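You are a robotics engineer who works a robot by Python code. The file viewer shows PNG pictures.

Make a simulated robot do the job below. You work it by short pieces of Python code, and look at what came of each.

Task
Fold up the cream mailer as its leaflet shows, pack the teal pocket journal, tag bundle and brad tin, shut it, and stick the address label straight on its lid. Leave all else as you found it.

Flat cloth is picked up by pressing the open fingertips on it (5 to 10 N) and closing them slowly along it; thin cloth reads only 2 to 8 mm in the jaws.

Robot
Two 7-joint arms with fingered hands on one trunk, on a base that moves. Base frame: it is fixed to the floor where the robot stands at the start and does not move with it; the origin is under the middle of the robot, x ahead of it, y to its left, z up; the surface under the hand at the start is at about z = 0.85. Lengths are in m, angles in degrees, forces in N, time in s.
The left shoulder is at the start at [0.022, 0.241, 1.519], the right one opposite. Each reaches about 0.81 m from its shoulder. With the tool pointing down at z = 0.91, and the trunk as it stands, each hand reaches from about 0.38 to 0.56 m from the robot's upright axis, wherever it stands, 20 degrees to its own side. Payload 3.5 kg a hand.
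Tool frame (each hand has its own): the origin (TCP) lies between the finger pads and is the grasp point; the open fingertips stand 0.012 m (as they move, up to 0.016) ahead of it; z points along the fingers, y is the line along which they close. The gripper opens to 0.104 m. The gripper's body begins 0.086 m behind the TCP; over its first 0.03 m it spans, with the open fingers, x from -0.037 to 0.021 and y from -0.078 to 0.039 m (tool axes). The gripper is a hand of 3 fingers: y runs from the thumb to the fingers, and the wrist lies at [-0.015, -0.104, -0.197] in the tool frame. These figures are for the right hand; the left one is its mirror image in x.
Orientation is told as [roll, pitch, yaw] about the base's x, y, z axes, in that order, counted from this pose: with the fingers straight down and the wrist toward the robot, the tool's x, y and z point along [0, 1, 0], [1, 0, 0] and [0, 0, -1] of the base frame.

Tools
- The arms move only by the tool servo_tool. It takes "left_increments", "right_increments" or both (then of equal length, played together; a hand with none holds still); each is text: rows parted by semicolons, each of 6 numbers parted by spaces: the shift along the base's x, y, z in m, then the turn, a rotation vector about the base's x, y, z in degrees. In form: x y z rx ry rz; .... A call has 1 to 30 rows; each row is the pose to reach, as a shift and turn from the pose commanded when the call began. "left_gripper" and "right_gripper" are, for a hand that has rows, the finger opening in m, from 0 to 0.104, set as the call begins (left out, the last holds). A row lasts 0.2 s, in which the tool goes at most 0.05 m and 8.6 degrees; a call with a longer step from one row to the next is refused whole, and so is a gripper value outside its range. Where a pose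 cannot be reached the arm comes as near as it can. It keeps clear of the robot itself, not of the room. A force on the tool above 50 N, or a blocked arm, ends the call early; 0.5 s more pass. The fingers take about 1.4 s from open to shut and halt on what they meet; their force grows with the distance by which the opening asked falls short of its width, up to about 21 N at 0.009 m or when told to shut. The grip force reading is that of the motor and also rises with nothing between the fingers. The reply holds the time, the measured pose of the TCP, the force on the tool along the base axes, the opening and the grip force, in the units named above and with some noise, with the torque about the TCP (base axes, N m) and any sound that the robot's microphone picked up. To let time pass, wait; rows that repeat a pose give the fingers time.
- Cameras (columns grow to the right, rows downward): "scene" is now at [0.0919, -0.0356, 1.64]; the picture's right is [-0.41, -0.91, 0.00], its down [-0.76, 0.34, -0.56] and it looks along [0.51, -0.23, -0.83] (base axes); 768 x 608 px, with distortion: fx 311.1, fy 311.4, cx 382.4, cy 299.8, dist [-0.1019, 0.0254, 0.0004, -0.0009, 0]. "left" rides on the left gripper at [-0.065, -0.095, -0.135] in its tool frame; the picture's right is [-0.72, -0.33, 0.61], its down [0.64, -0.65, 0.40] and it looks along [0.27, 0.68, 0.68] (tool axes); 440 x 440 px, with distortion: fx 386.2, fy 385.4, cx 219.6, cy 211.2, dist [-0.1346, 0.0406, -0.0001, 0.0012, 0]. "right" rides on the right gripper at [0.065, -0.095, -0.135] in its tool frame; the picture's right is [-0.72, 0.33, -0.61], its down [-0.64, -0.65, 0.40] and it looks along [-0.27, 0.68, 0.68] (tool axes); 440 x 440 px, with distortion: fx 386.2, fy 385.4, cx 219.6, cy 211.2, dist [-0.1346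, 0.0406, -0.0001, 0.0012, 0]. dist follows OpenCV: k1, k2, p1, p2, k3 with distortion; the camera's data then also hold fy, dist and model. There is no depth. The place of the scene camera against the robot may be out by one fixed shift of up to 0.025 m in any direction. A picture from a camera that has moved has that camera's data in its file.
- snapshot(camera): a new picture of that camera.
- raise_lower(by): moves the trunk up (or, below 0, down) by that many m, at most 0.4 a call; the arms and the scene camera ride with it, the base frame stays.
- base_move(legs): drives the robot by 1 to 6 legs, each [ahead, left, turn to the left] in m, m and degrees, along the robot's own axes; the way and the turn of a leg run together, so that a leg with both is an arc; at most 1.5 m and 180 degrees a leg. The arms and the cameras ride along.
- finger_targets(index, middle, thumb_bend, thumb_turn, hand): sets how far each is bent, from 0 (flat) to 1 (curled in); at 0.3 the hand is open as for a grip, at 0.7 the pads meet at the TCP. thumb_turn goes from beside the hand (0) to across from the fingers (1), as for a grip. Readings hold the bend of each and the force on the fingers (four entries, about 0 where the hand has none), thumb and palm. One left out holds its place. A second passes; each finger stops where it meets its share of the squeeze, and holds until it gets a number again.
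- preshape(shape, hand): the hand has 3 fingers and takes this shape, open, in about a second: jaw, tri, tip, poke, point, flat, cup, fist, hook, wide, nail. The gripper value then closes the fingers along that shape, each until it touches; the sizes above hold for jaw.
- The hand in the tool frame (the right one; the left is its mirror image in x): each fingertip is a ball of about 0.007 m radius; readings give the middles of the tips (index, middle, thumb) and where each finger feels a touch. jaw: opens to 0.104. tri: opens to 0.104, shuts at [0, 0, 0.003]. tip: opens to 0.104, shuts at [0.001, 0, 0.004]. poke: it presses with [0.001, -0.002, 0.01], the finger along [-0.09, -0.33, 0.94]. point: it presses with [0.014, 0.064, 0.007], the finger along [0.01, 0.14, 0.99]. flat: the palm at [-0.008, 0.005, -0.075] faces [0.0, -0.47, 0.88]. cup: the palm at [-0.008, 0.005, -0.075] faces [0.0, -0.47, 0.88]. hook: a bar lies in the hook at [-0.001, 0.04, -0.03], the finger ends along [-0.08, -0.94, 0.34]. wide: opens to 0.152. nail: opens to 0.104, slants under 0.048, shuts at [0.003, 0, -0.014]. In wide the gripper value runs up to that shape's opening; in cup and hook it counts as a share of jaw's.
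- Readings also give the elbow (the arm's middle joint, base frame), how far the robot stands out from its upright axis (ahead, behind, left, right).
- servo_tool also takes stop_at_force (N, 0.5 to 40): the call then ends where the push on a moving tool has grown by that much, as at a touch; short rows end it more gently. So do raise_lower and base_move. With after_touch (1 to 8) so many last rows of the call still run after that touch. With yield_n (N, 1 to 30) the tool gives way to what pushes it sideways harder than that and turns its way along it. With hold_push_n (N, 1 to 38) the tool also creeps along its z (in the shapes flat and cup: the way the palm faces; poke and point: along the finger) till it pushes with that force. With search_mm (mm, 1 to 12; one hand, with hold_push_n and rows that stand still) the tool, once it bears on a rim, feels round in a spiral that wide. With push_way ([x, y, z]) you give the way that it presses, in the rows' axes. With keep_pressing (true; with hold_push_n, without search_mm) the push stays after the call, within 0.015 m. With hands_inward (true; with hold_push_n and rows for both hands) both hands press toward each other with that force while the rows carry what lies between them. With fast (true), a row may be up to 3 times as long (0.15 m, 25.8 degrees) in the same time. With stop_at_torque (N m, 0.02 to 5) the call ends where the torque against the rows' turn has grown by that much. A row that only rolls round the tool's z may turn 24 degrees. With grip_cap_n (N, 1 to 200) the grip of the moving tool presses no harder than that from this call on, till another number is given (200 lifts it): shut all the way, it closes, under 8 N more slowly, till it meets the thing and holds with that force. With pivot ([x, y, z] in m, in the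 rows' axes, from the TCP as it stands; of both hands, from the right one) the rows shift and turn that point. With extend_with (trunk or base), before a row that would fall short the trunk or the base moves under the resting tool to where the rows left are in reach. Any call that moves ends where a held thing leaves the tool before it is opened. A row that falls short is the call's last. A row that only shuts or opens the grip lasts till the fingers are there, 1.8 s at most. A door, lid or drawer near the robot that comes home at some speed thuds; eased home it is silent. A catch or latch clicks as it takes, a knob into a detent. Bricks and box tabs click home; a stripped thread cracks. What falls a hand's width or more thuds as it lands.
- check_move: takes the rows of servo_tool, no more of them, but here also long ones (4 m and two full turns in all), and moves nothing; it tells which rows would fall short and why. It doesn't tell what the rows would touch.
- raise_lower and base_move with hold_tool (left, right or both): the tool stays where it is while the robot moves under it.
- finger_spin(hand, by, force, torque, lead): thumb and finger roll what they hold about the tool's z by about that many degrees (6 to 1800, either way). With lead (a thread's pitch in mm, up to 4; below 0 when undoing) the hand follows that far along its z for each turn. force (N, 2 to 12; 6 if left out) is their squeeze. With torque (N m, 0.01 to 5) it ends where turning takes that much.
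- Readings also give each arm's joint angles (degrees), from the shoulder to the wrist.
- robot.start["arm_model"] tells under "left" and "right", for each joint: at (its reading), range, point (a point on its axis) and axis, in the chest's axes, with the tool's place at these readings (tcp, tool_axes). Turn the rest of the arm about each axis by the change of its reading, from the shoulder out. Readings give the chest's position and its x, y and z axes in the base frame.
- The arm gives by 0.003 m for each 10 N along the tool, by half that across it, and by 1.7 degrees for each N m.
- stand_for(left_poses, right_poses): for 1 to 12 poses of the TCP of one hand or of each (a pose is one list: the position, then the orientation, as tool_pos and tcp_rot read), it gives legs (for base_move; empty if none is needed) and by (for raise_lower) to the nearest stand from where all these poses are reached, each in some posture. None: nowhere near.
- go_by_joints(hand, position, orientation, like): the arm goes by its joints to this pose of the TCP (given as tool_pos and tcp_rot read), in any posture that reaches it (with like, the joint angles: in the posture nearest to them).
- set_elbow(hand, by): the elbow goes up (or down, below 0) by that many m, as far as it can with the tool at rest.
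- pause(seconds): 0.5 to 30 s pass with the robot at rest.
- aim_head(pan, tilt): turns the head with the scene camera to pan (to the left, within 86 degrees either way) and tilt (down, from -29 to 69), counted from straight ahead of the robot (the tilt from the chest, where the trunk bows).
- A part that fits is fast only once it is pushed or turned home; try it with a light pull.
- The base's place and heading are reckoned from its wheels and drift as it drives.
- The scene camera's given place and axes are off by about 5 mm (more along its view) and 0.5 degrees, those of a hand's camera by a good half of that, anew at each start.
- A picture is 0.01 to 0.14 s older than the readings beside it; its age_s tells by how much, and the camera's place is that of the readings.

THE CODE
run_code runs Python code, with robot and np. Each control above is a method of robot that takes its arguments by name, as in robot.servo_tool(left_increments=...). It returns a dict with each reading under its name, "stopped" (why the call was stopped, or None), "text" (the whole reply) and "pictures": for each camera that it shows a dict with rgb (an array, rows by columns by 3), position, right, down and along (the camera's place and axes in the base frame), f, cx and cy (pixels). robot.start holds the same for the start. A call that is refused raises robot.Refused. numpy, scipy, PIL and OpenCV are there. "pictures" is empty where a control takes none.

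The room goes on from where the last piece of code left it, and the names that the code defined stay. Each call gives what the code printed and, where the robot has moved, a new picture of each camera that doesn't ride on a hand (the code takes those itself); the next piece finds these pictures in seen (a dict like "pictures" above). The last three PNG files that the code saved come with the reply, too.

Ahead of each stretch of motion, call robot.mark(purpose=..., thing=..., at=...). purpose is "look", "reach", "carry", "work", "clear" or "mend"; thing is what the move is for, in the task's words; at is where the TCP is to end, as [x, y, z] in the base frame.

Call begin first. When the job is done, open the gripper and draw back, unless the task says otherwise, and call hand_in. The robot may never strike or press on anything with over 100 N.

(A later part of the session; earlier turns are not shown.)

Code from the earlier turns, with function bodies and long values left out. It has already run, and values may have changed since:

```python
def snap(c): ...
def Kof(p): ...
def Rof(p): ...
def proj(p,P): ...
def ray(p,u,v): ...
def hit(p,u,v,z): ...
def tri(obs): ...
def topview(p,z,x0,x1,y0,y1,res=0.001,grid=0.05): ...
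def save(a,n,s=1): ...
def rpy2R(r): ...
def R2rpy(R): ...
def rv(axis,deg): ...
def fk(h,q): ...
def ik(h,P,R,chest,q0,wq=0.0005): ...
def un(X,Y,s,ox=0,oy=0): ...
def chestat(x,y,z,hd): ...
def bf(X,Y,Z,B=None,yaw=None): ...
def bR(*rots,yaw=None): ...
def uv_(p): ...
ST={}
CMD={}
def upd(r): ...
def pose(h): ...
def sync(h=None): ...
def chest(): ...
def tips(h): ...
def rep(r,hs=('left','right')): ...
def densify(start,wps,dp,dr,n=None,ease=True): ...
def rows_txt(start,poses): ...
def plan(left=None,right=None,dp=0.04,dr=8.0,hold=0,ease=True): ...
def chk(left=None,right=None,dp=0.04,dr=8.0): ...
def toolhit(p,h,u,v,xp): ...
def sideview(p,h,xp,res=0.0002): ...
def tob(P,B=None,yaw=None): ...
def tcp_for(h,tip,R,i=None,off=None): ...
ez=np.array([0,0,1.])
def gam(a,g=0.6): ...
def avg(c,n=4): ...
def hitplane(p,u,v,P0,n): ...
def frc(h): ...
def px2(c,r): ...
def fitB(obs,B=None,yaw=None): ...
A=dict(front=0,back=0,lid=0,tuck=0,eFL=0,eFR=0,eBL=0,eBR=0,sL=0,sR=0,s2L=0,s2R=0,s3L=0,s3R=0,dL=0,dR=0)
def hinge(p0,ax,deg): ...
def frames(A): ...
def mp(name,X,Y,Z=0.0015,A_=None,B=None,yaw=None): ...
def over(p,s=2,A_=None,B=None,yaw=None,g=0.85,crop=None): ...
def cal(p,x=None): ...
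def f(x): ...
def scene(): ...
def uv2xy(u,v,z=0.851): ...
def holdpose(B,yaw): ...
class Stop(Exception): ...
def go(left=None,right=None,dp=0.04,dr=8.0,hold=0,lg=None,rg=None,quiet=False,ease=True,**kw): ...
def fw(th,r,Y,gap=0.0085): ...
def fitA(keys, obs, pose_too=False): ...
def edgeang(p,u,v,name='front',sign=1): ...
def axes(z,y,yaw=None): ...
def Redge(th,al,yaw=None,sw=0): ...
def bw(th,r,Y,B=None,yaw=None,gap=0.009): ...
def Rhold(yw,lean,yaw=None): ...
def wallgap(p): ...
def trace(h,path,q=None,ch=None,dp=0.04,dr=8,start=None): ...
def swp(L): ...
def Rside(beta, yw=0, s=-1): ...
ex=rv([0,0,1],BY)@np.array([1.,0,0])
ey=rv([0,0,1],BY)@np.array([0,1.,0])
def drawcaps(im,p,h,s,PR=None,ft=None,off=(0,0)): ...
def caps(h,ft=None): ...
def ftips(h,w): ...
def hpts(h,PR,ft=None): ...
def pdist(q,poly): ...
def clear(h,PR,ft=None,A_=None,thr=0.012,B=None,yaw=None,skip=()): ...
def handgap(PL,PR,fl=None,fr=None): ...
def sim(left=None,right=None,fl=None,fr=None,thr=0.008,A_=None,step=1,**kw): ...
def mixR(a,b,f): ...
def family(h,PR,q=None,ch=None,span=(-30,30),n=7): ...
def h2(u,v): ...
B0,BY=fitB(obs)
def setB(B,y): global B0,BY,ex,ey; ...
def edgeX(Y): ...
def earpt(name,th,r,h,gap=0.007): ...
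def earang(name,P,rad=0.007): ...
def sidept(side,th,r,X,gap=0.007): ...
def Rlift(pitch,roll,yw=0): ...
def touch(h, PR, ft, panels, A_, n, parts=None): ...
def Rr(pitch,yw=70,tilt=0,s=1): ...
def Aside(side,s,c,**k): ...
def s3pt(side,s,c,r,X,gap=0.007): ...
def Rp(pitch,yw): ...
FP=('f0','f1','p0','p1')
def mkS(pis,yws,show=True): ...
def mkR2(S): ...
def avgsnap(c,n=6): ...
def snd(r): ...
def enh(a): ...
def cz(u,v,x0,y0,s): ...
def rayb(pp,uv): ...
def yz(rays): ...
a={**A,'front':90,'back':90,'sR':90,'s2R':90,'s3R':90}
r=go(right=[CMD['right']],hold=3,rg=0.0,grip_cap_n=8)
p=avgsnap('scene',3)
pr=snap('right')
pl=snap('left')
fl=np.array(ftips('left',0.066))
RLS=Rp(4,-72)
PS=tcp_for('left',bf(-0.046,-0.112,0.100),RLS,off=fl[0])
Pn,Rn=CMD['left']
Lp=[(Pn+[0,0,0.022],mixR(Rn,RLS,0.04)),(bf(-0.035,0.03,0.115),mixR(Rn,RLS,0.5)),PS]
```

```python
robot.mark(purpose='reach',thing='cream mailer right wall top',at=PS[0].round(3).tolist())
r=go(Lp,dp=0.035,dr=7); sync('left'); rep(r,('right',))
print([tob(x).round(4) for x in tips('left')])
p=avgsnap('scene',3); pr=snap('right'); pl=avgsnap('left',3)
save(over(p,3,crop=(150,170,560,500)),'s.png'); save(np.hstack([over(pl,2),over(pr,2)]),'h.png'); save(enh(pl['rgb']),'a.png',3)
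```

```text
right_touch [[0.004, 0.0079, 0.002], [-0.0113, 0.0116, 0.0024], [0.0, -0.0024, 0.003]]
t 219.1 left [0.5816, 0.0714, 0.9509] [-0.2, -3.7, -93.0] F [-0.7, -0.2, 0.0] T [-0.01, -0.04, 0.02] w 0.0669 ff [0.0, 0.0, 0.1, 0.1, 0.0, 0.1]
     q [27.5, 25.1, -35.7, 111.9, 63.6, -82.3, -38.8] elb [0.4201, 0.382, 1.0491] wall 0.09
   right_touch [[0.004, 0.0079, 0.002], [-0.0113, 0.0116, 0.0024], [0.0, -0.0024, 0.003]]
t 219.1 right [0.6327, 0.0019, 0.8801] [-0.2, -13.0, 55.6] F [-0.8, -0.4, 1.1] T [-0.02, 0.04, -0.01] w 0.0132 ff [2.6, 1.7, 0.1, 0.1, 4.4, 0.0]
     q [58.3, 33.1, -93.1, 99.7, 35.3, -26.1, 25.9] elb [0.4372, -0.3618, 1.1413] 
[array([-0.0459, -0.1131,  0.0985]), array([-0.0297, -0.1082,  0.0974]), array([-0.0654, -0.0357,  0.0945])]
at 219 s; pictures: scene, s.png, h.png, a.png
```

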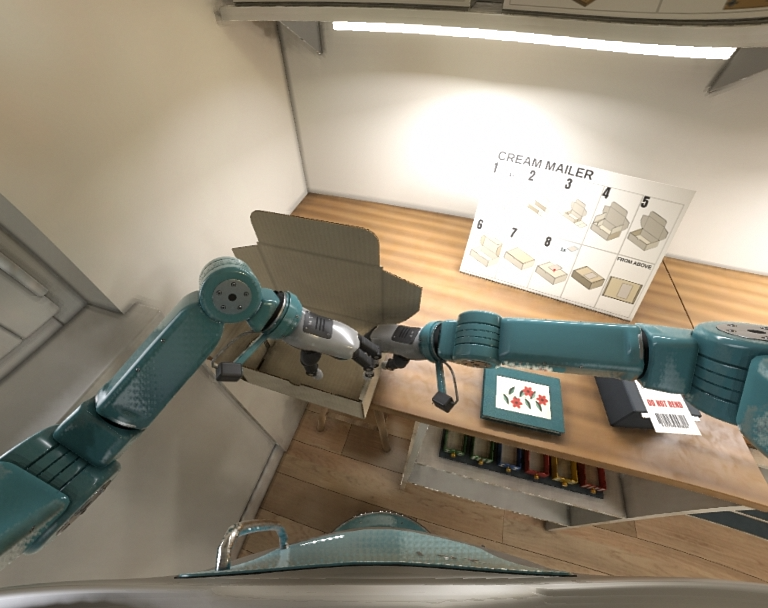

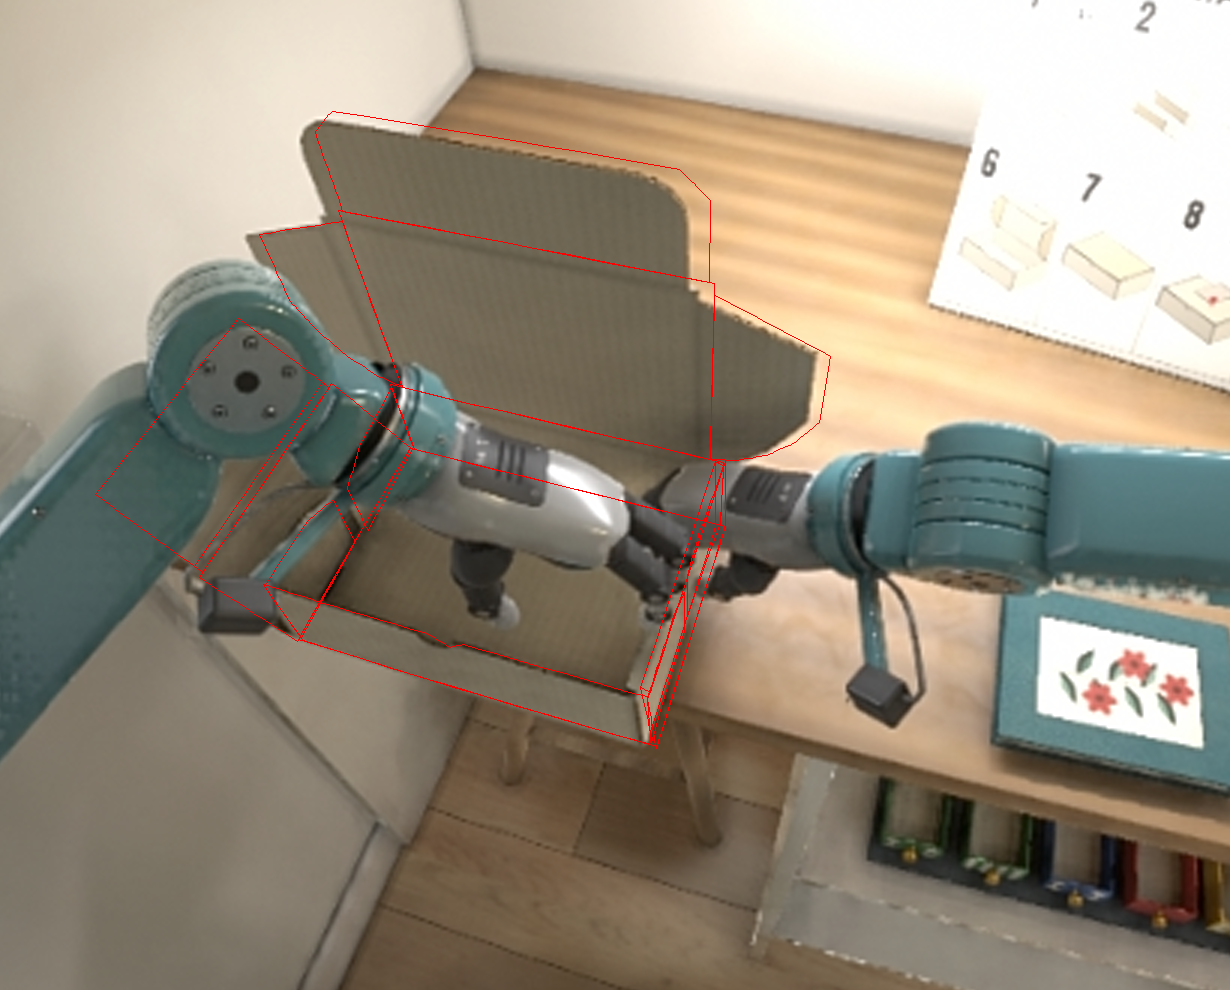

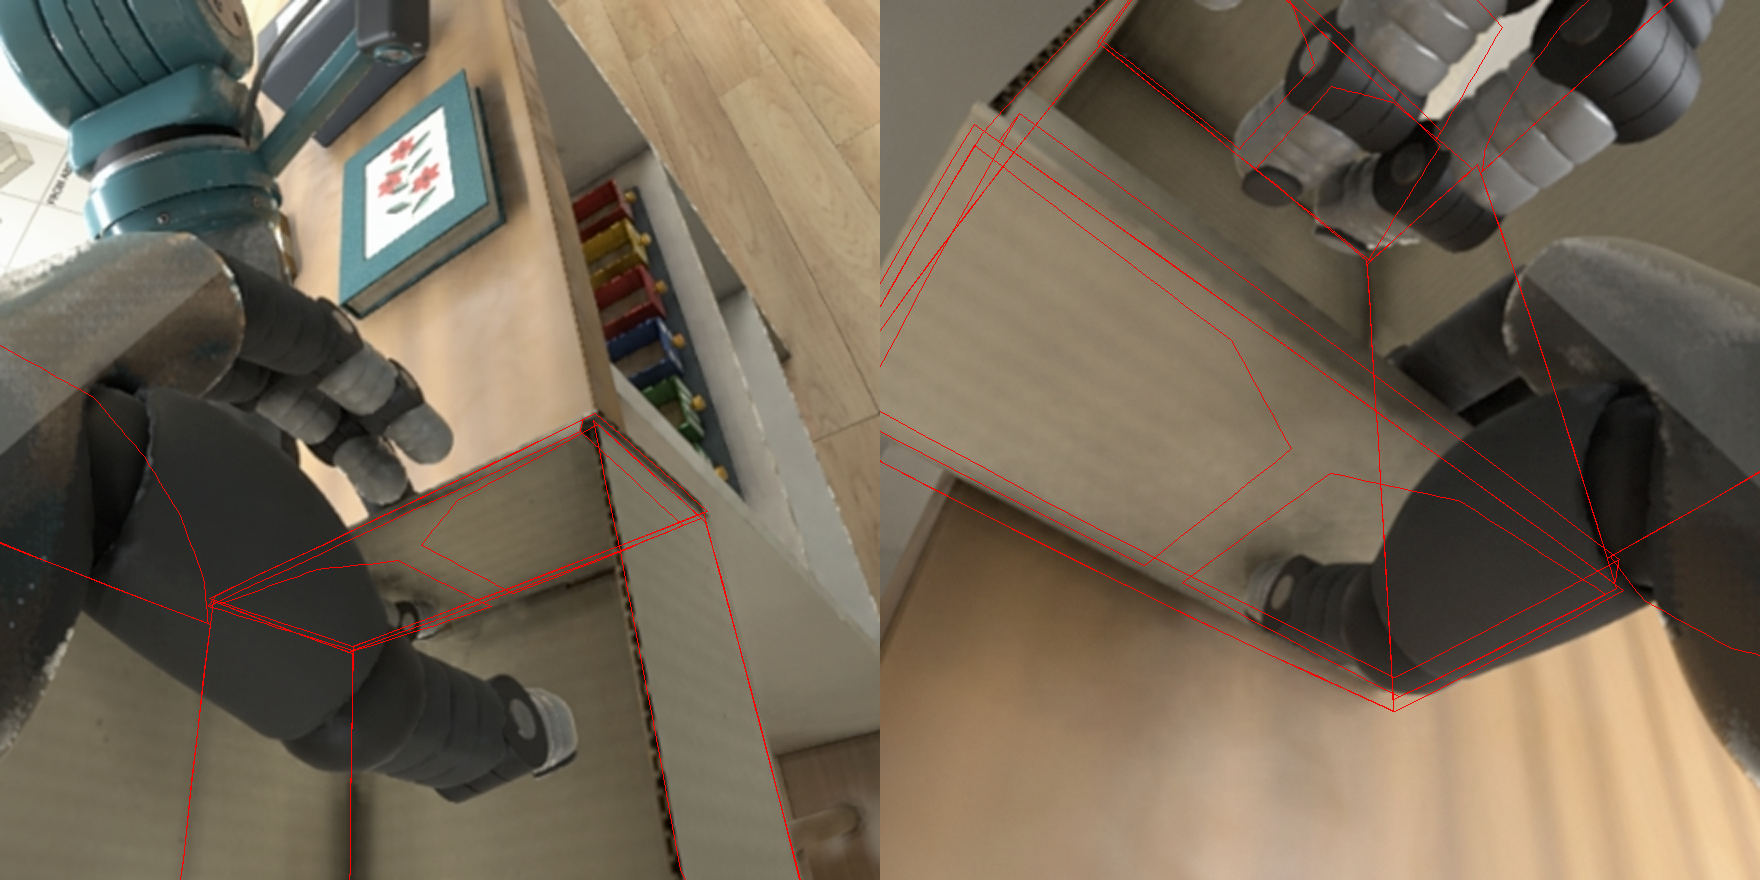

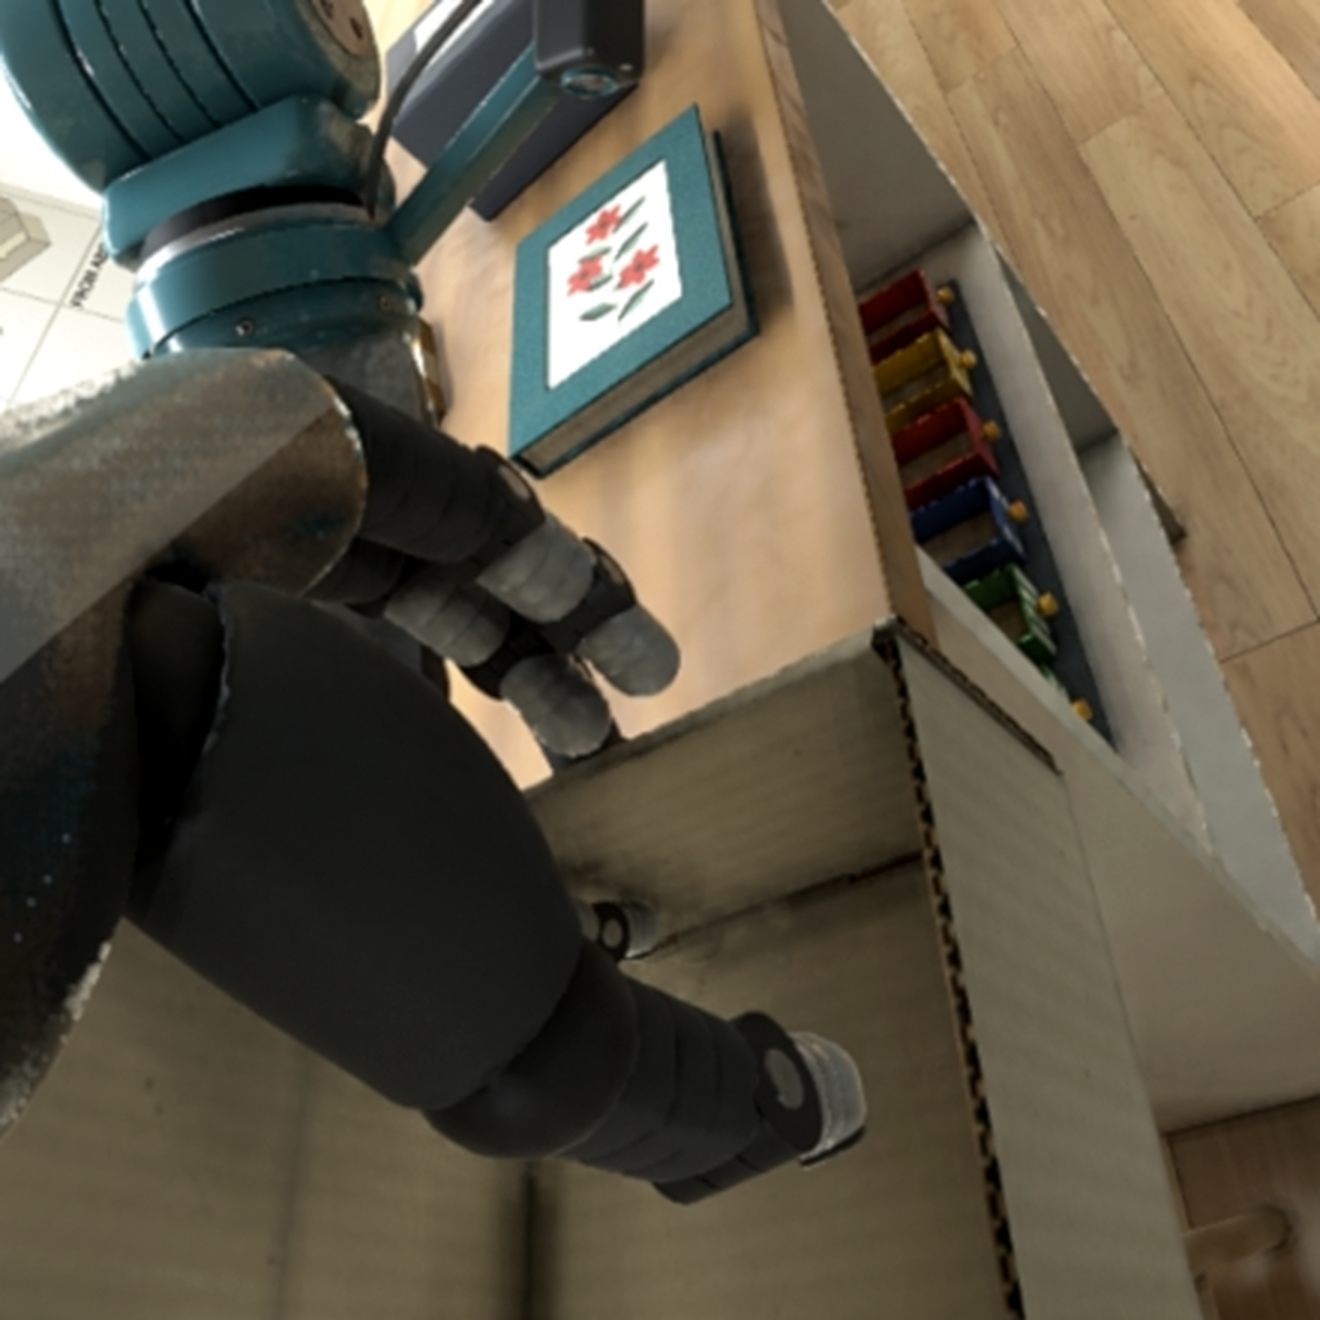

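```python
pl=avgsnap('left',8); pr=avgsnap('right',3)
save(enh(gam(pl['rgb'][195:335,180:360],0.7)),'a.png',8)
print('ridge',yz([rayb(pl,cz(700,722,0,0,3)),rayb(pl,cz(850,645,0,0,3)),rayb(pr,h2(1025,90)),rayb(pr,h2(1250,257))]))
print('foot of flap',[tob(hit(pl,*cz(u,v,0,0,3),0.8535)).round(4) for u,v in [(700,925),(900,862)]])
print('wall foot',[tob(hit(pr,*h2(u,v),0.851)).round(4) for u,v in [(960,470),(1230,610)]])
```

```text
ridge (array([-0.1126,  0.0825]), array([-0.0004,  0.0004,  0.0001, -0.0001]), [np.float64(-0.0434), np.float64(-0.0759), np.float64(-0.0791), np.float64(-0.0368)])
foot of flap [array([ 0.0181, -0.1157,  0.0025]), array([-0.0401, -0.113 ,  0.0025])]
wall foot [array([-0.0511, -0.1128,  0.    ]), array([ 0.023 , -0.1133,  0.    ])]
at 219 s; pictures: a.png
```

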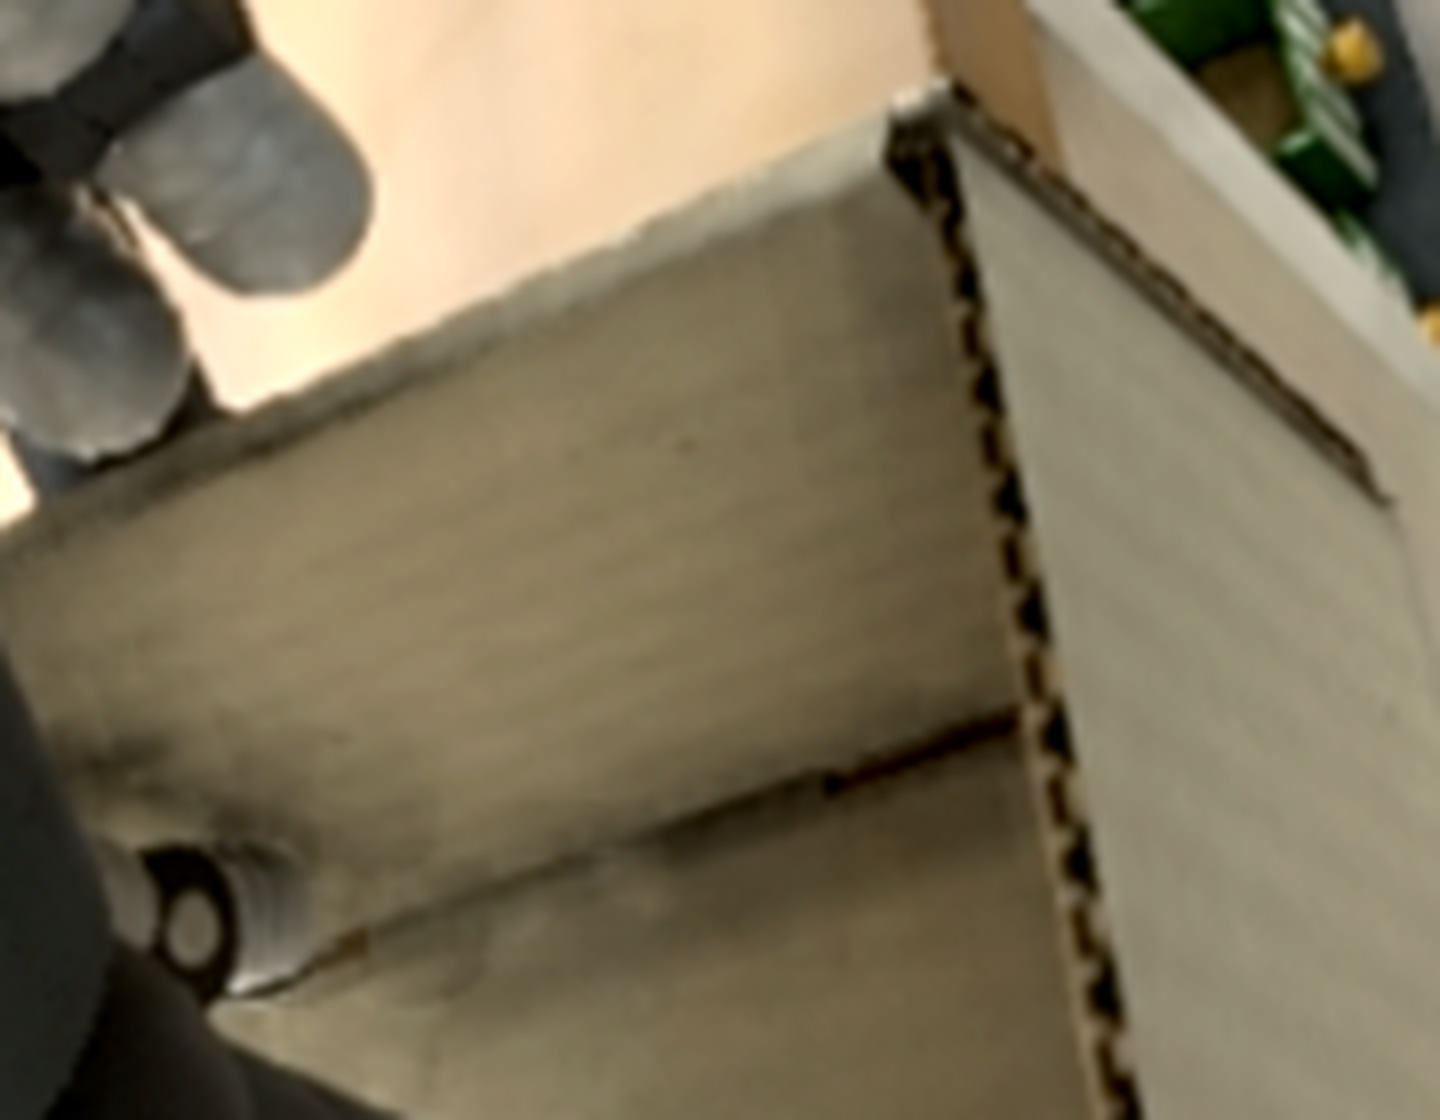

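```python
Pn,Rn=CMD['left']
robot.mark(purpose='work',thing='cream mailer right tabs',at=(Pn-[0,0,0.016]).round(3).tolist())
r=go([(Pn-ey*0.0022-ez*0.006,Rn),(Pn-ey*0.003-ez*0.0135,Rn)],dp=0.004,ease=False); snd(r)
r=go([CMD['left']],hold=6,hold_push_n=20); snd(r); rep(r,('right',))
print([tob(x).round(4) for x in tips('left')])
pl=avgsnap('left',4); pr=avgsnap('right',3)
save(enh(gam(pl['rgb'][175:335,160:360],0.7)),'a.png',7); save(np.hstack([over(pl,2),over(pr,2)]),'h.png')
```

```text
left_touch [None, [0.0129, 0.0402, 0.0116], None]
   right_touch [[0.0034, 0.0083, 0.0015], [-0.0117, 0.0107, 0.0026], [0.0017, -0.002, 0.0031]]
t 220.3 left [0.578, 0.0696, 0.9378] [-0.1, -4.0, -93.1] F [-1.2, -0.6, 1.9] T [-0.11, -0.02, -0.03] w 0.0669 ff [0.0, 2.3, 0.1, 0.1, 0.1, 0.0]
     q [26.3, 24.9, -36.5, 110.9, 62.7, -80.5, -40.1] elb [0.4141, 0.3805, 1.0472] wall 0.10
[]
   left_mean force [-1.98, 1.08, 15.15]
   left_touch [None, [0.0128, 0.0375, 0.0113], None]
   right_mean force [0.91, -0.38, -0.06]
   right_touch [[0.0042, 0.0068, 0.0025], [-0.0117, 0.0106, 0.0009], [0.0013, -0.002, 0.0025]]
   heard click, click
t 222.1 left [0.58, 0.0665, 0.9331] [0.8, -5.9, -93.5] F [-1.7, 2.3, 20.2] T [-0.78, -0.18, -0.08] w 0.0659 ff [0.1, 19.3, 0.0, 0.0, 0.0, 0.1]
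     q [25.0, 25.1, -36.0, 110.2, 63.3, -78.1, -42.4] elb [0.4121, 0.3838, 1.0419] wall 0.09
['heard: click, click']
   left_mean force [-1.98, 1.08, 15.15]
   left_touch [None, [0.0128, 0.0375, 0.0113], None]
   right_mean force [0.91, -0.38, -0.06]
   right_touch [[0.0042, 0.0068, 0.0025], [-0.0117, 0.0106, 0.0009], [0.0013, -0.002, 0.0025]]
   heard click, click
t 222.1 right [0.632, 0.0031, 0.8798] [-0.2, -13.0, 55.6] F [0.7, -0.5, -0.2] T [-0.02, 0.02, 0.03] w 0.013 ff [2.1, 2.0, 0.1, 0.0, 4.3, 0.0]
     q [58.3, 33.0, -93.2, 99.4, 35.4, -26.0, 25.8] elb [0.4389, -0.359, 1.1388] 
[array([-0.0459, -0.1183,  0.0821]), array([-0.0292, -0.1116,  0.0843]), array([-0.0646, -0.0409,  0.0752])]
at 222 s; pictures: scene, a.png, h.png
```

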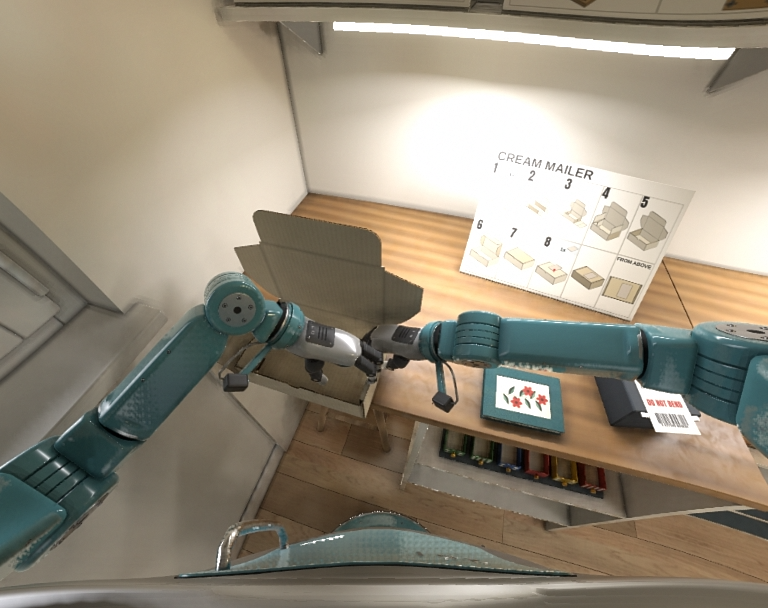

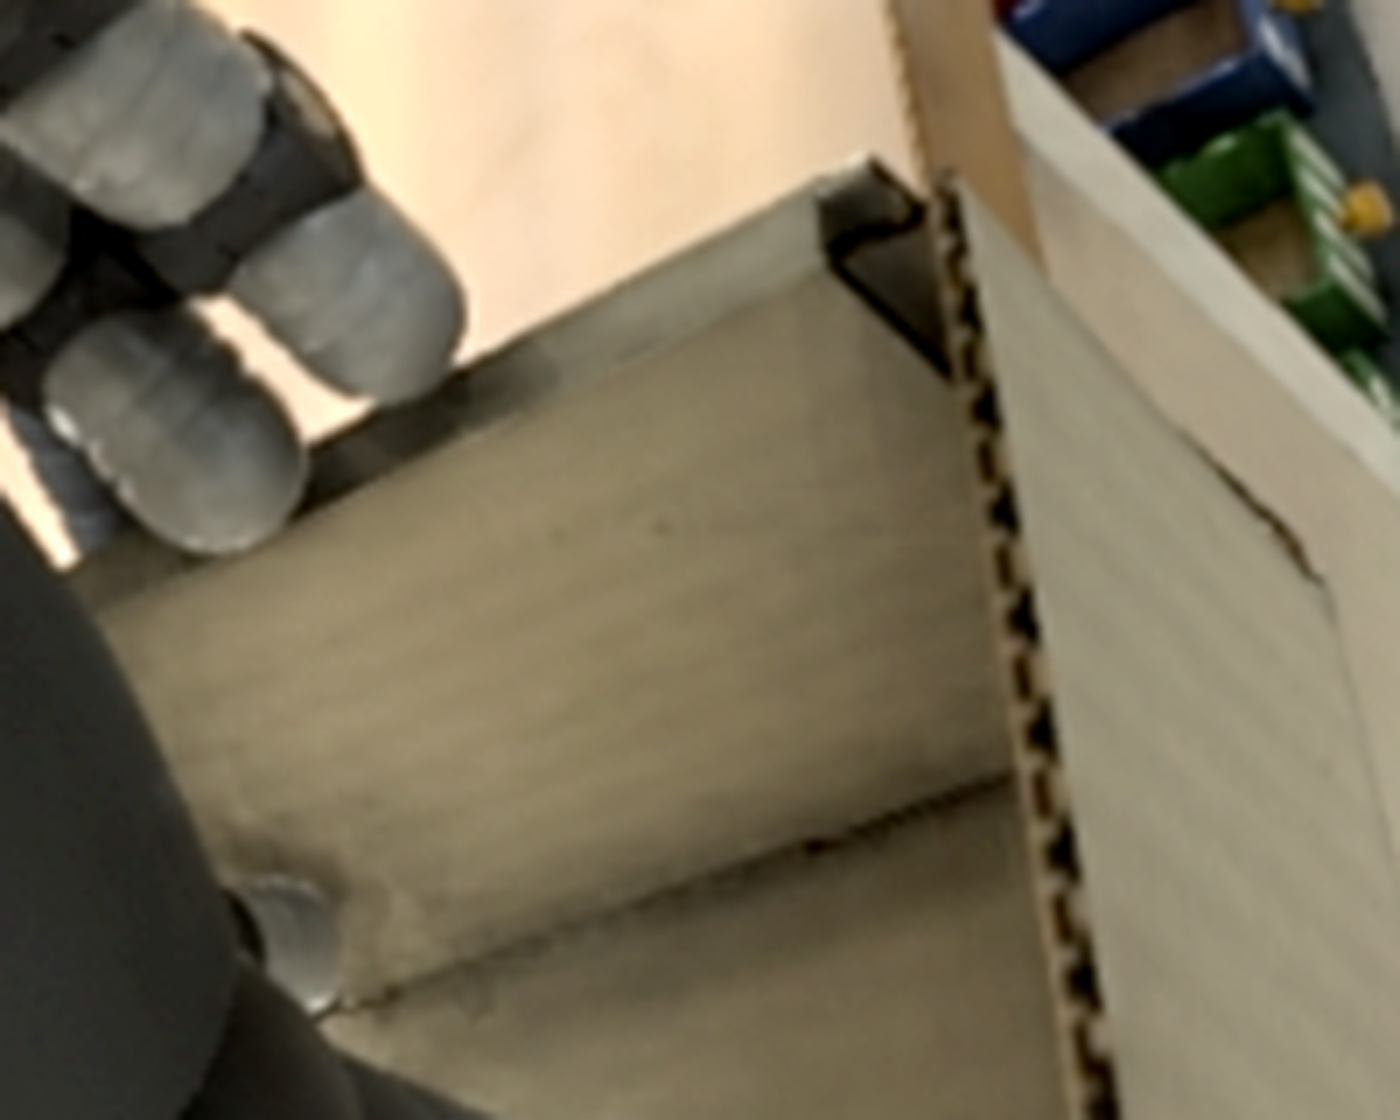

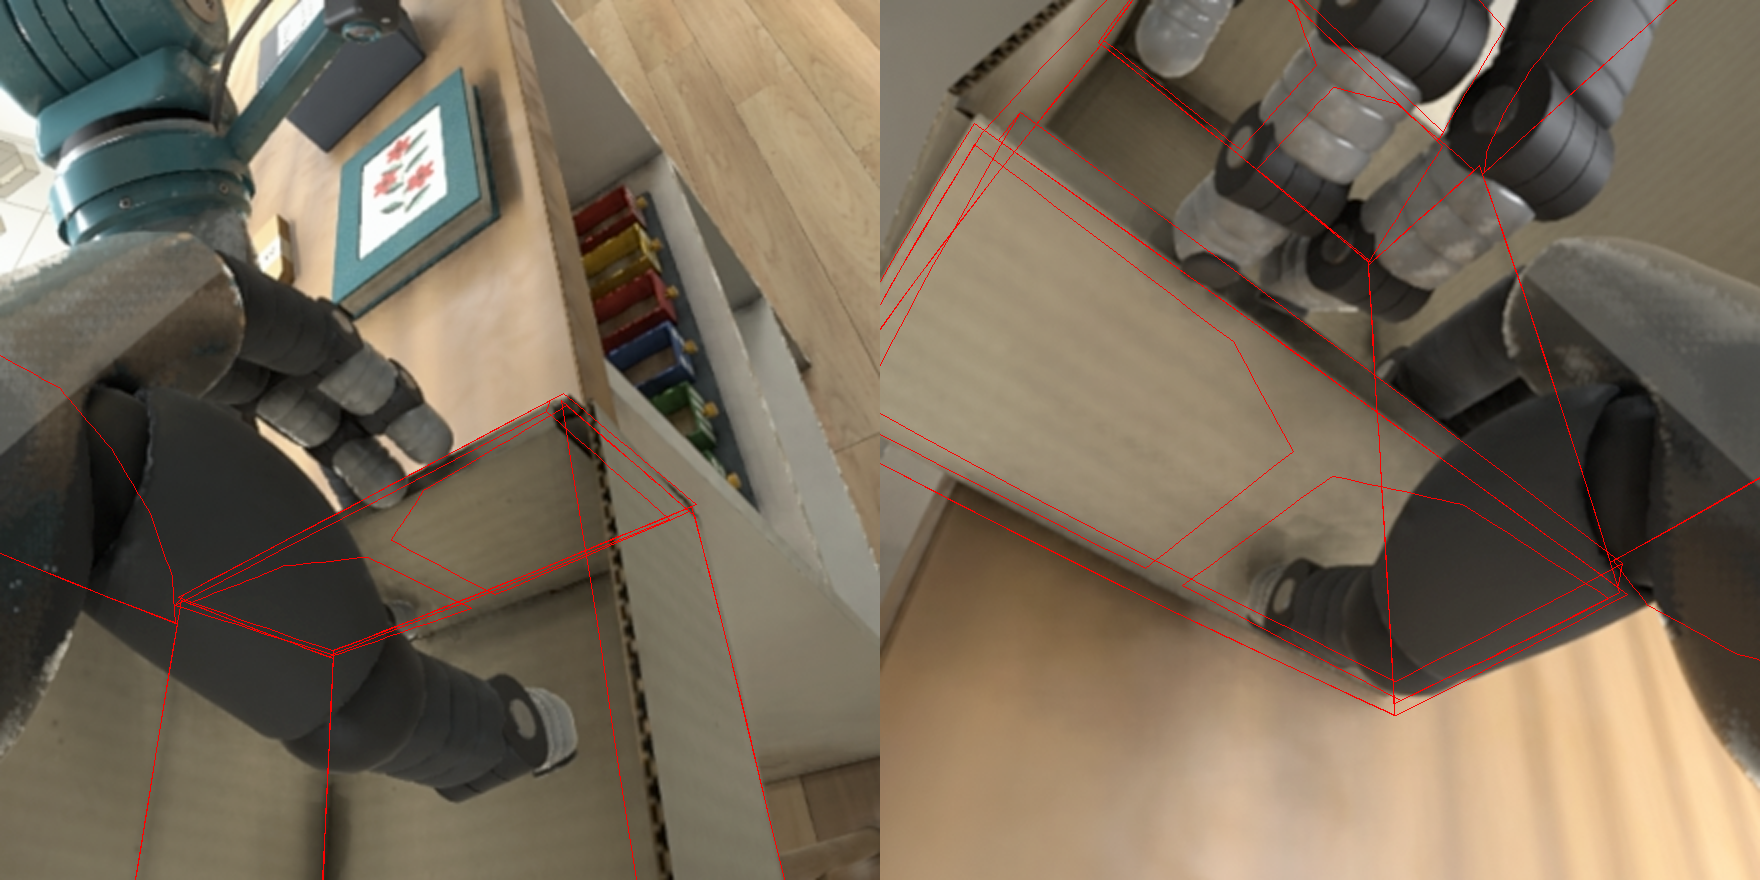

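```python
A.update(front=86,back=90,sR=90,s2R=90,s3R=90,eFR=90,eBR=90,eFL=90,eBL=92,sL=50)
Bold,BYold=B0.copy(),BY
setB(Bold+ex*0.047-ey*0.135,BYold)
def mkSL(show=True):
    sch=[(50,0,0.045,0.0,42,-45),(62,14,0.044,0.0,40,-48),(76,22,0.043,0.0,36,-52),(89,30,0.044,0.005,31,-57),(90,60,0.044,0.01,25,-63),(90,90,0.046,0.014,20,-68),(90,112,0.050,0.018,16,-70),(90,130,0.058,0.02,14,-70)]
    S=[]
    for s,c,rr,X,pi,yw in sch:
        R=Rp(pi,yw); a=Aside('L',s,c); PR=tcp_for('left',s3pt('L',s,c,rr,X),R,off=fl[1]); t_=np.radians(s+c)
        PR=touch('left',PR,fl,['s3L'],a,-ey*np.sin(t_)+ez*np.cos(t_),FP); S.append(PR)
        if show: print(s,c,'mid',tob(PR[0]+R@fl[1]).round(3),'th',tob(PR[0]+R@fl[2]).round(3),clear('left',PR,fl,a,0.012))
    return S
fl=np.array(ftips('left',0.060))
SL=mkSL()
R0_=SL[0][1]
Lp=[(pose('left')[0]+[0,0,0.05],pose('left')[1]),(bf(-0.07,0.2,0.17),mixR(pose('left')[1],R0_,0.5)),(SL[0][0]+ey*0.025+ez*0.05-ex*0.03,R0_),(SL[0][0]+ey*0.015,R0_)]
q=trace('left',Lp,start=pose('left')); print(); trace('left',SL,q=q,start=Lp[-1],dp=0.015,dr=4)
setB(Bold,BYold)
```

```text
50 0 mid [-0.     0.23   0.075] th [-0.048  0.262  0.026] {'s3L': ('p0', 0), 'WALL': ('wrist', -40)}
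62 14 mid [0.    0.189 0.111] th [-0.047  0.225  0.064] {'s3L': ('f0', 0), 'WALL': ('wrist', -29)}
76 22 mid [0.    0.153 0.125] th [-0.046  0.194  0.082] {'s3L': ('f0', 0), 'WALL': ('wrist', 11)}
89 30 mid [0.005 0.115 0.129] th [-0.04   0.163  0.091] {'s3L': ('f0', 0)}
90 60 mid [0.01  0.087 0.115] th [-0.031  0.143  0.084] {'s3L': ('f0', 0)}
90 90 mid [0.014 0.071 0.09 ] th [-0.023  0.133  0.065] {'eFL': ('t2', 6), 'sL': ('t2', 2), 's2L': ('t2', 5), 's3L': ('f0', 0)}
90 112 mid [0.018 0.067 0.069] th [-0.017  0.131  0.05 ] {'eFL': ('t2', 4), 'sL': ('t2', 0), 's2L': ('t1', 5), 's3L': ('f1', 0)}
90 130 mid [0.02  0.066 0.049] th [-0.015  0.131  0.031] {'eFL': ('t2', 4), 'sL': ('t0', -2), 's2L': ('t0', -2), 's3L': ('f1', 0)}
0 [ 30.  25. -34. 115.  66. -84. -36.] err 0.000 0 elb [0.43 0.38 1.06] wr [0.6  0.19 1.17] wall 0.095 0.254
1 [ 19.  36.  -7. 106.  89. -76. -55.] err 0.000 0 elb [0.39 0.45 1.07] wr [0.64 0.36 1.16] wall 0.066 0.082
2 [ 10.  27.   7.  85. 103. -71. -81.] err 0.000 0 elb [0.35 0.42 1.03] wr [0.62 0.45 1.03] wall 0.084 0.009
3 [ 16.  23.   4.  70. 101. -71. -92.] err 0.000 0 elb [0.38 0.39 1.03] wr [0.65 0.43 0.98] wall 0.098 0.000

0 [ 15.  22.   3.  73. 100. -70. -90.] err 0.000 0 elb [0.37 0.39 1.03] wr [0.64 0.41 0.98] wall 0.104 0.000
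1 [ 13.  22.  -1.  86.  95. -67. -78.] err 0.000 0 elb [0.36 0.39 1.03] wr [0.64 0.38 1.03] wall 0.105 0.016
2 [ 15.  23.  -6.  92.  90. -67. -70.] err 0.000 0 elb [0.37 0.39 1.03] wr [0.64 0.34 1.06] wall 0.102 0.058
3 [ 20.  22. -12.  94.  84. -70. -64.] err 0.000 0 elb [0.39 0.38 1.03] wr [0.66 0.3  1.08] wall 0.103 0.099
4 [ 26.  20. -18.  90.  80. -73. -62.] err 0.000 0 elb [0.42 0.36 1.04] wr [0.68 0.27 1.09] wall 0.108 0.126
5 [ 30.  18. -23.  84.  77. -76. -65.] err 0.000 0 elb [0.44 0.35 1.05] wr [0.69 0.24 1.08] wall 0.117 0.177
6 [ 33.  17. -26.  79.  74. -76. -66.] err 0.000 0 elb [0.45 0.34 1.05] wr [0.7  0.22 1.08] wall 0.123 0.188
7 [ 33.  16. -28.  76.  72. -75. -68.] err 0.000 0 elb [0.45 0.33 1.05] wr [0.7  0.22 1.06] wall 0.128 0.195
at 222 s; pictures: none, as the robot has not moved
```

```python
def mkSL(show=True):
    sch=[(50,0,0.045,-0.03,52,-12),(62,14,0.044,-0.022,47,-24),(76,22,0.043,-0.01,40,-38),(89,30,0.044,0.003,33,-52),(90,60,0.044,0.012,26,-62),(90,90,0.046,0.02,20,-69),(90,112,0.050,0.028,16,-73),(90,130,0.057,0.032,14,-75)]
    S=[]
    for s,c,rr,X,pi,yw in sch:
        R=Rp(pi,yw); a=Aside('L',s,c); PR=tcp_for('left',s3pt('L',s,c,rr,X),R,off=fl[1]); t_=np.radians(s+c)
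        PR=touch('left',PR,fl,['s3L'],a,-ey*np.sin(t_)+ez*np.cos(t_),FP); S.append(PR)
        if show: print(s,c,'mid',tob(PR[0]+R@fl[1]).round(3),'th',tob(PR[0]+R@fl[2]).round(3),clear('left',PR,fl,a,0.012))
    return S
dB=ex*0.047-ey*0.135
setB(Bold+dB,BYold)
SL=mkSL(); R0_=SL[0][1]; PLc,RLc=pose('left')
Lp=[(PLc+[0,0,0.045],mixR(RLc,R0_,0.05)),(bf(-0.115,0.13,0.165),mixR(RLc,R0_,0.45)),(bf(-0.125,0.225,0.125),mixR(RLc,R0_,0.85)),(SL[0][0]+ey*0.018-ex*0.04,R0_)]
q=trace('left',Lp,start=pose('left')); print(); trace('left',SL,q=q,start=Lp[-1],dp=0.015,dr=4)
setB(Bold,BYold)
sync('left')
DL=densify(CMD['left'],Lp,0.03,7,None,True)[0]; n=len(DL); print(n)
PRc,RRc=CMD['right']
DR=[CMD['right']]*3+densify(CMD['right'],[(PRc+dB,RRc)],0.03,7,n-3,True)[0]
for i in range(n):
    Bi=Bold+(DR[i][0]-PRc); print(i,clear('left',DL[i],fl,None,0.015,B=Bi),handgap(DL[i],DR[i]))
trace('right',[DR[-1]])
```

```text
50 0 mid [-0.03   0.232  0.073] th [-0.078  0.231  0.015] {'s3L': ('p0', -4), 'TABLE': ('t2', 7)}
62 14 mid [-0.022  0.194  0.11 ] th [-0.074  0.205  0.056] {'s3L': ('f0', 0), 'WALL': ('wrist', 25)}
76 22 mid [-0.01   0.156  0.126] th [-0.063  0.183  0.078] {'s3L': ('f0', 0), 'WALL': ('wrist', 24)}
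89 30 mid [0.003 0.116 0.13 ] th [-0.045  0.159  0.09 ] {'s3L': ('f0', 0)}
90 60 mid [0.012 0.087 0.115] th [-0.03   0.142  0.083] {'s3L': ('f0', 0)}
90 90 mid [0.02  0.071 0.09 ] th [-0.016  0.133  0.065] {'eFL': ('t2', 6), 'sL': ('t2', 3), 's2L': ('t2', 6), 's3L': ('f0', 0)}
90 112 mid [0.028 0.067 0.069] th [-0.004  0.133  0.05 ] {'eFL': ('t2', 7), 'eBL': ('t2', 11), 'sL': ('t2', 2), 's2L': ('t1', 7), 's3L': ('f1', 0)}
90 130 mid [0.032 0.067 0.049] th [0.002 0.134 0.032] {'eFL': ('t2', 10), 'eBL': ('t2', 10), 'sL': ('t0', 2), 's2L': ('t0', 2), 's3L': ('f1', 0)}
0 [ 26.  26. -33. 117.  64. -80. -36.] err 0.000 0 elb [0.42 0.39 1.05] wr [0.59 0.2  1.16] wall 0.092 0.245
1 [ -1.  34.  -8. 132.  66. -59. -36.] err 0.000 0 elb [0.3  0.45 1.04] wr [0.52 0.31 1.15] wall 0.077 0.177
2 [-23.  21.  12. 121.  93. -38. -72.] err 0.000 0 elb [0.19 0.4  1.03] wr [0.47 0.38 1.04] wall 0.155 0.074
3 [ -15.    5.   16.   99.  108.  -43. -101.] err 0.000 0 elb [0.21 0.32 1.  ] wr [0.47 0.37 0.94] wall 0.218 0.086

0 [ -10.    4.   12.   96.  103.  -39. -100.] err 0.000 0 elb [0.23 0.31 1.  ] wr [0.51 0.34 0.94] wall 0.220 0.102
1 [ -8.  14.   4. 104.  92. -41. -78.] err 0.000 0 elb [0.25 0.36 1.01] wr [0.53 0.34 1.  ] wall 0.167 0.083
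2 [  2.  22.  -4. 104.  86. -51. -65.] err 0.000 0 elb [0.31 0.39 1.02] wr [0.58 0.33 1.04] wall 0.121 0.079
3 [ 16.  24. -12.  98.  84. -62. -61.] err 0.000 0 elb [0.37 0.39 1.03] wr [0.64 0.3  1.07] wall 0.100 0.100
4 [ 26.  22. -20.  90.  82. -70. -62.] err 0.000 0 elb [0.42 0.37 1.04] wr [0.67 0.27 1.09] wall 0.102 0.123
5 [ 33.  19. -26.  81.  80. -75. -66.] err 0.000 0 elb [0.45 0.35 1.06] wr [0.7  0.24 1.08] wall 0.115 0.175
6 [ 37.  16. -29.  73.  78. -77. -70.] err 0.000 0 elb [0.47 0.34 1.07] wr [0.72 0.22 1.08] wall 0.126 0.185
7 [ 40.  14. -31.  67.  77. -77. -75.] err 0.000 0 elb [0.47 0.32 1.07] wr [0.73 0.21 1.06] wall 0.134 0.189
17
0 {'front': ('t2', 13), 'eFR': ('f0', 4), 'sR': ('f0', 2), 's2R': ('f0', 1), 's3R': ('f0', 1)} ('p1', 'palm', 17)
1 {'sR': ('f0', 14), 's2R': ('f0', 13), 's3R': ('f0', 13)} ('p1', 'palm', 20)
2 {} ('f1', 'palm', 23)
3 {} ('f1', 'palm', 33)
4 {} ('f1', 'palm', 54)
5 {} ('f0', 'palm', 81)
6 {} ('f0', 'p0', 109)
7 {} ('f0', 'p0', 138)
8 {} ('f0', 'p0', 167)
9 {} ('f0', 'p0', 198)
10 {} ('f0', 'p0', 231)
11 {'WALL': ('wrist', 23)} ('f0', 'p0', 264)
12 {'WALL': ('wrist', 11)} ('f0', 'p0', 281)
13 {'s3L': ('f1', -4), 'WALL': ('wrist', 13)} ('f0', 'p0', 294)
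14 {'s3L': ('f0', 7), 'WALL': ('wrist', 19)} ('f0', 'p0', 307)
15 {'WALL': ('wrist', 27)} ('f0', 'p0', 316)
16 {'WALL': ('wrist', 30)} ('f0', 'p0', 319)
0 [  80.   49. -122.  100.   51.   -1.   18.] err 0.000 0 elb [ 0.42 -0.43  1.23] wr [ 0.56 -0.27  1.05]
at 222 s; pictures: none, as the robot has not moved
```

```python
PLc,RLc=CMD['left']
Lp=[(PLc+[0,0,0.045],mixR(RLc,R0_,0.05)),(bf(-0.075,0.07,0.16),mixR(RLc,R0_,0.4))]
DL=densify(CMD['left'],Lp,0.025,7,None,True)[0]; n=len(DL)
dB=ex*0.047
DR=[CMD['right']]*4+densify(CMD['right'],[(PRc+dB,RRc)],0.03,7,n-4,True)[0]
for i in range(n): print(i,clear('left',DL[i],fl,None,0.015,B=Bold+(DR[i][0]-PRc)),handgap(DL[i],DR[i]))
robot.mark(purpose='carry',thing='cream mailer',at=(PRc+dB-ey*0.125).round(3).tolist())
r=upd(robot.servo_tool(left_increments=rows_txt(CMD['left'],DL),right_increments=rows_txt(CMD['right'],DR),right_gripper=0.0,left_gripper=0.06,grip_cap_n=200)); rep(r)
if not r['stopped']:
    CMD['right']=DR[-1]; sync('left')
    hd=ST['robot x, y, heading'][2]; d=rv([0,0,1],-hd)@(-ey*0.125)
    r=upd(robot.base_move(legs=[[float(d[0]),float(d[1]),0.0]])); rep(r); print(r['robot x, y, heading']); sync()
    setB(Bold+(pose('right')[0]-PRc)*[1,1,0],BYold)
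p=scene(); pl=snap('left'); pr=snap('right')
save(over(p,3,crop=(150,170,560,500)),'s.png'); save(np.hstack([over(pl,2),over(pr,2)]),'h.png')
```

```text
0 {'front': ('t2', 13), 'eFR': ('f0', 6), 'sR': ('f0', 4), 's2R': ('f0', 3), 's3R': ('f0', 3)} ('p1', 'palm', 17)
1 {} ('f1', 'palm', 22)
2 {} ('f1', 'palm', 26)
3 {} ('f1', 'palm', 42)
4 {} ('f1', 'p0', 67)
5 {} ('f1', 'p0', 93)
6 {} ('f0', 'p0', 120)
7 {} ('f0', 'p0', 146)
8 {} ('f0', 'p0', 167)
9 {} ('f0', 'p0', 177)
   right_touch [[0.005, 0.0083, 0.0034], [-0.012, 0.0106, 0.0012], [0.0006, -0.0009, 0.0033]]
t 225.2 left [0.6122, 0.2149, 1.0043] [6.1, -22.1, -72.2] F [0.4, -0.4, -0.6] T [0.0, -0.04, 0.01] w 0.0597 ff [0.0, 0.0, 0.1, 0.1, 0.1, 0.1]
     q [-1.1, 43.6, 0.2, 122.8, 83.7, -61.5, -48.3] elb [0.3065, 0.4861, 1.0768] wall 0.07
t 225.2 right [0.6746, -0.0124, 0.8803] [-0.2, -13.0, 55.6] F [-0.5, 0.7, -0.4] T [0.0, 0.06, 0.0] w 0.0109 ff [10.5, 5.1, 0.1, 0.0, 15.5, 0.0]
     q [66.9, 31.0, -100.6, 90.5, 49.2, -17.9, 18.7] elb [0.4624, -0.3541, 1.1666] 
   right_touch [[0.0052, 0.0077, 0.0029], [-0.012, 0.0101, 0.0008], [0.0006, -0.0014, 0.003]]
t 226.8 left [0.5651, 0.1001, 1.0033] [6.0, -21.9, -72.0] F [0.6, 0.2, 0.1] T [0.0, -0.02, 0.04] w 0.0597 ff [0.0, 0.1, 0.0, 0.0, 0.0, 0.0]
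     q [-1.1, 43.6, 0.2, 122.8, 83.7, -61.5, -48.3] elb [0.2593, 0.3707, 1.0774] wall 0.17
t 226.8 right [0.6274, -0.1288, 0.8804] [-0.1, -13.0, 55.7] F [-0.7, 0.7, 0.3] T [-0.03, 0.02, 0.03] w 0.0108 ff [10.6, 5.0, 0.1, 0.0, 15.5, 0.0]
     q [66.8, 31.0, -100.6, 90.5, 49.2, -17.9, 18.7] elb [0.4148, -0.4659, 1.1684] 
[0.1669, -0.0698, -5.0]
at 227 s; pictures: scene, s.png, h.png
```

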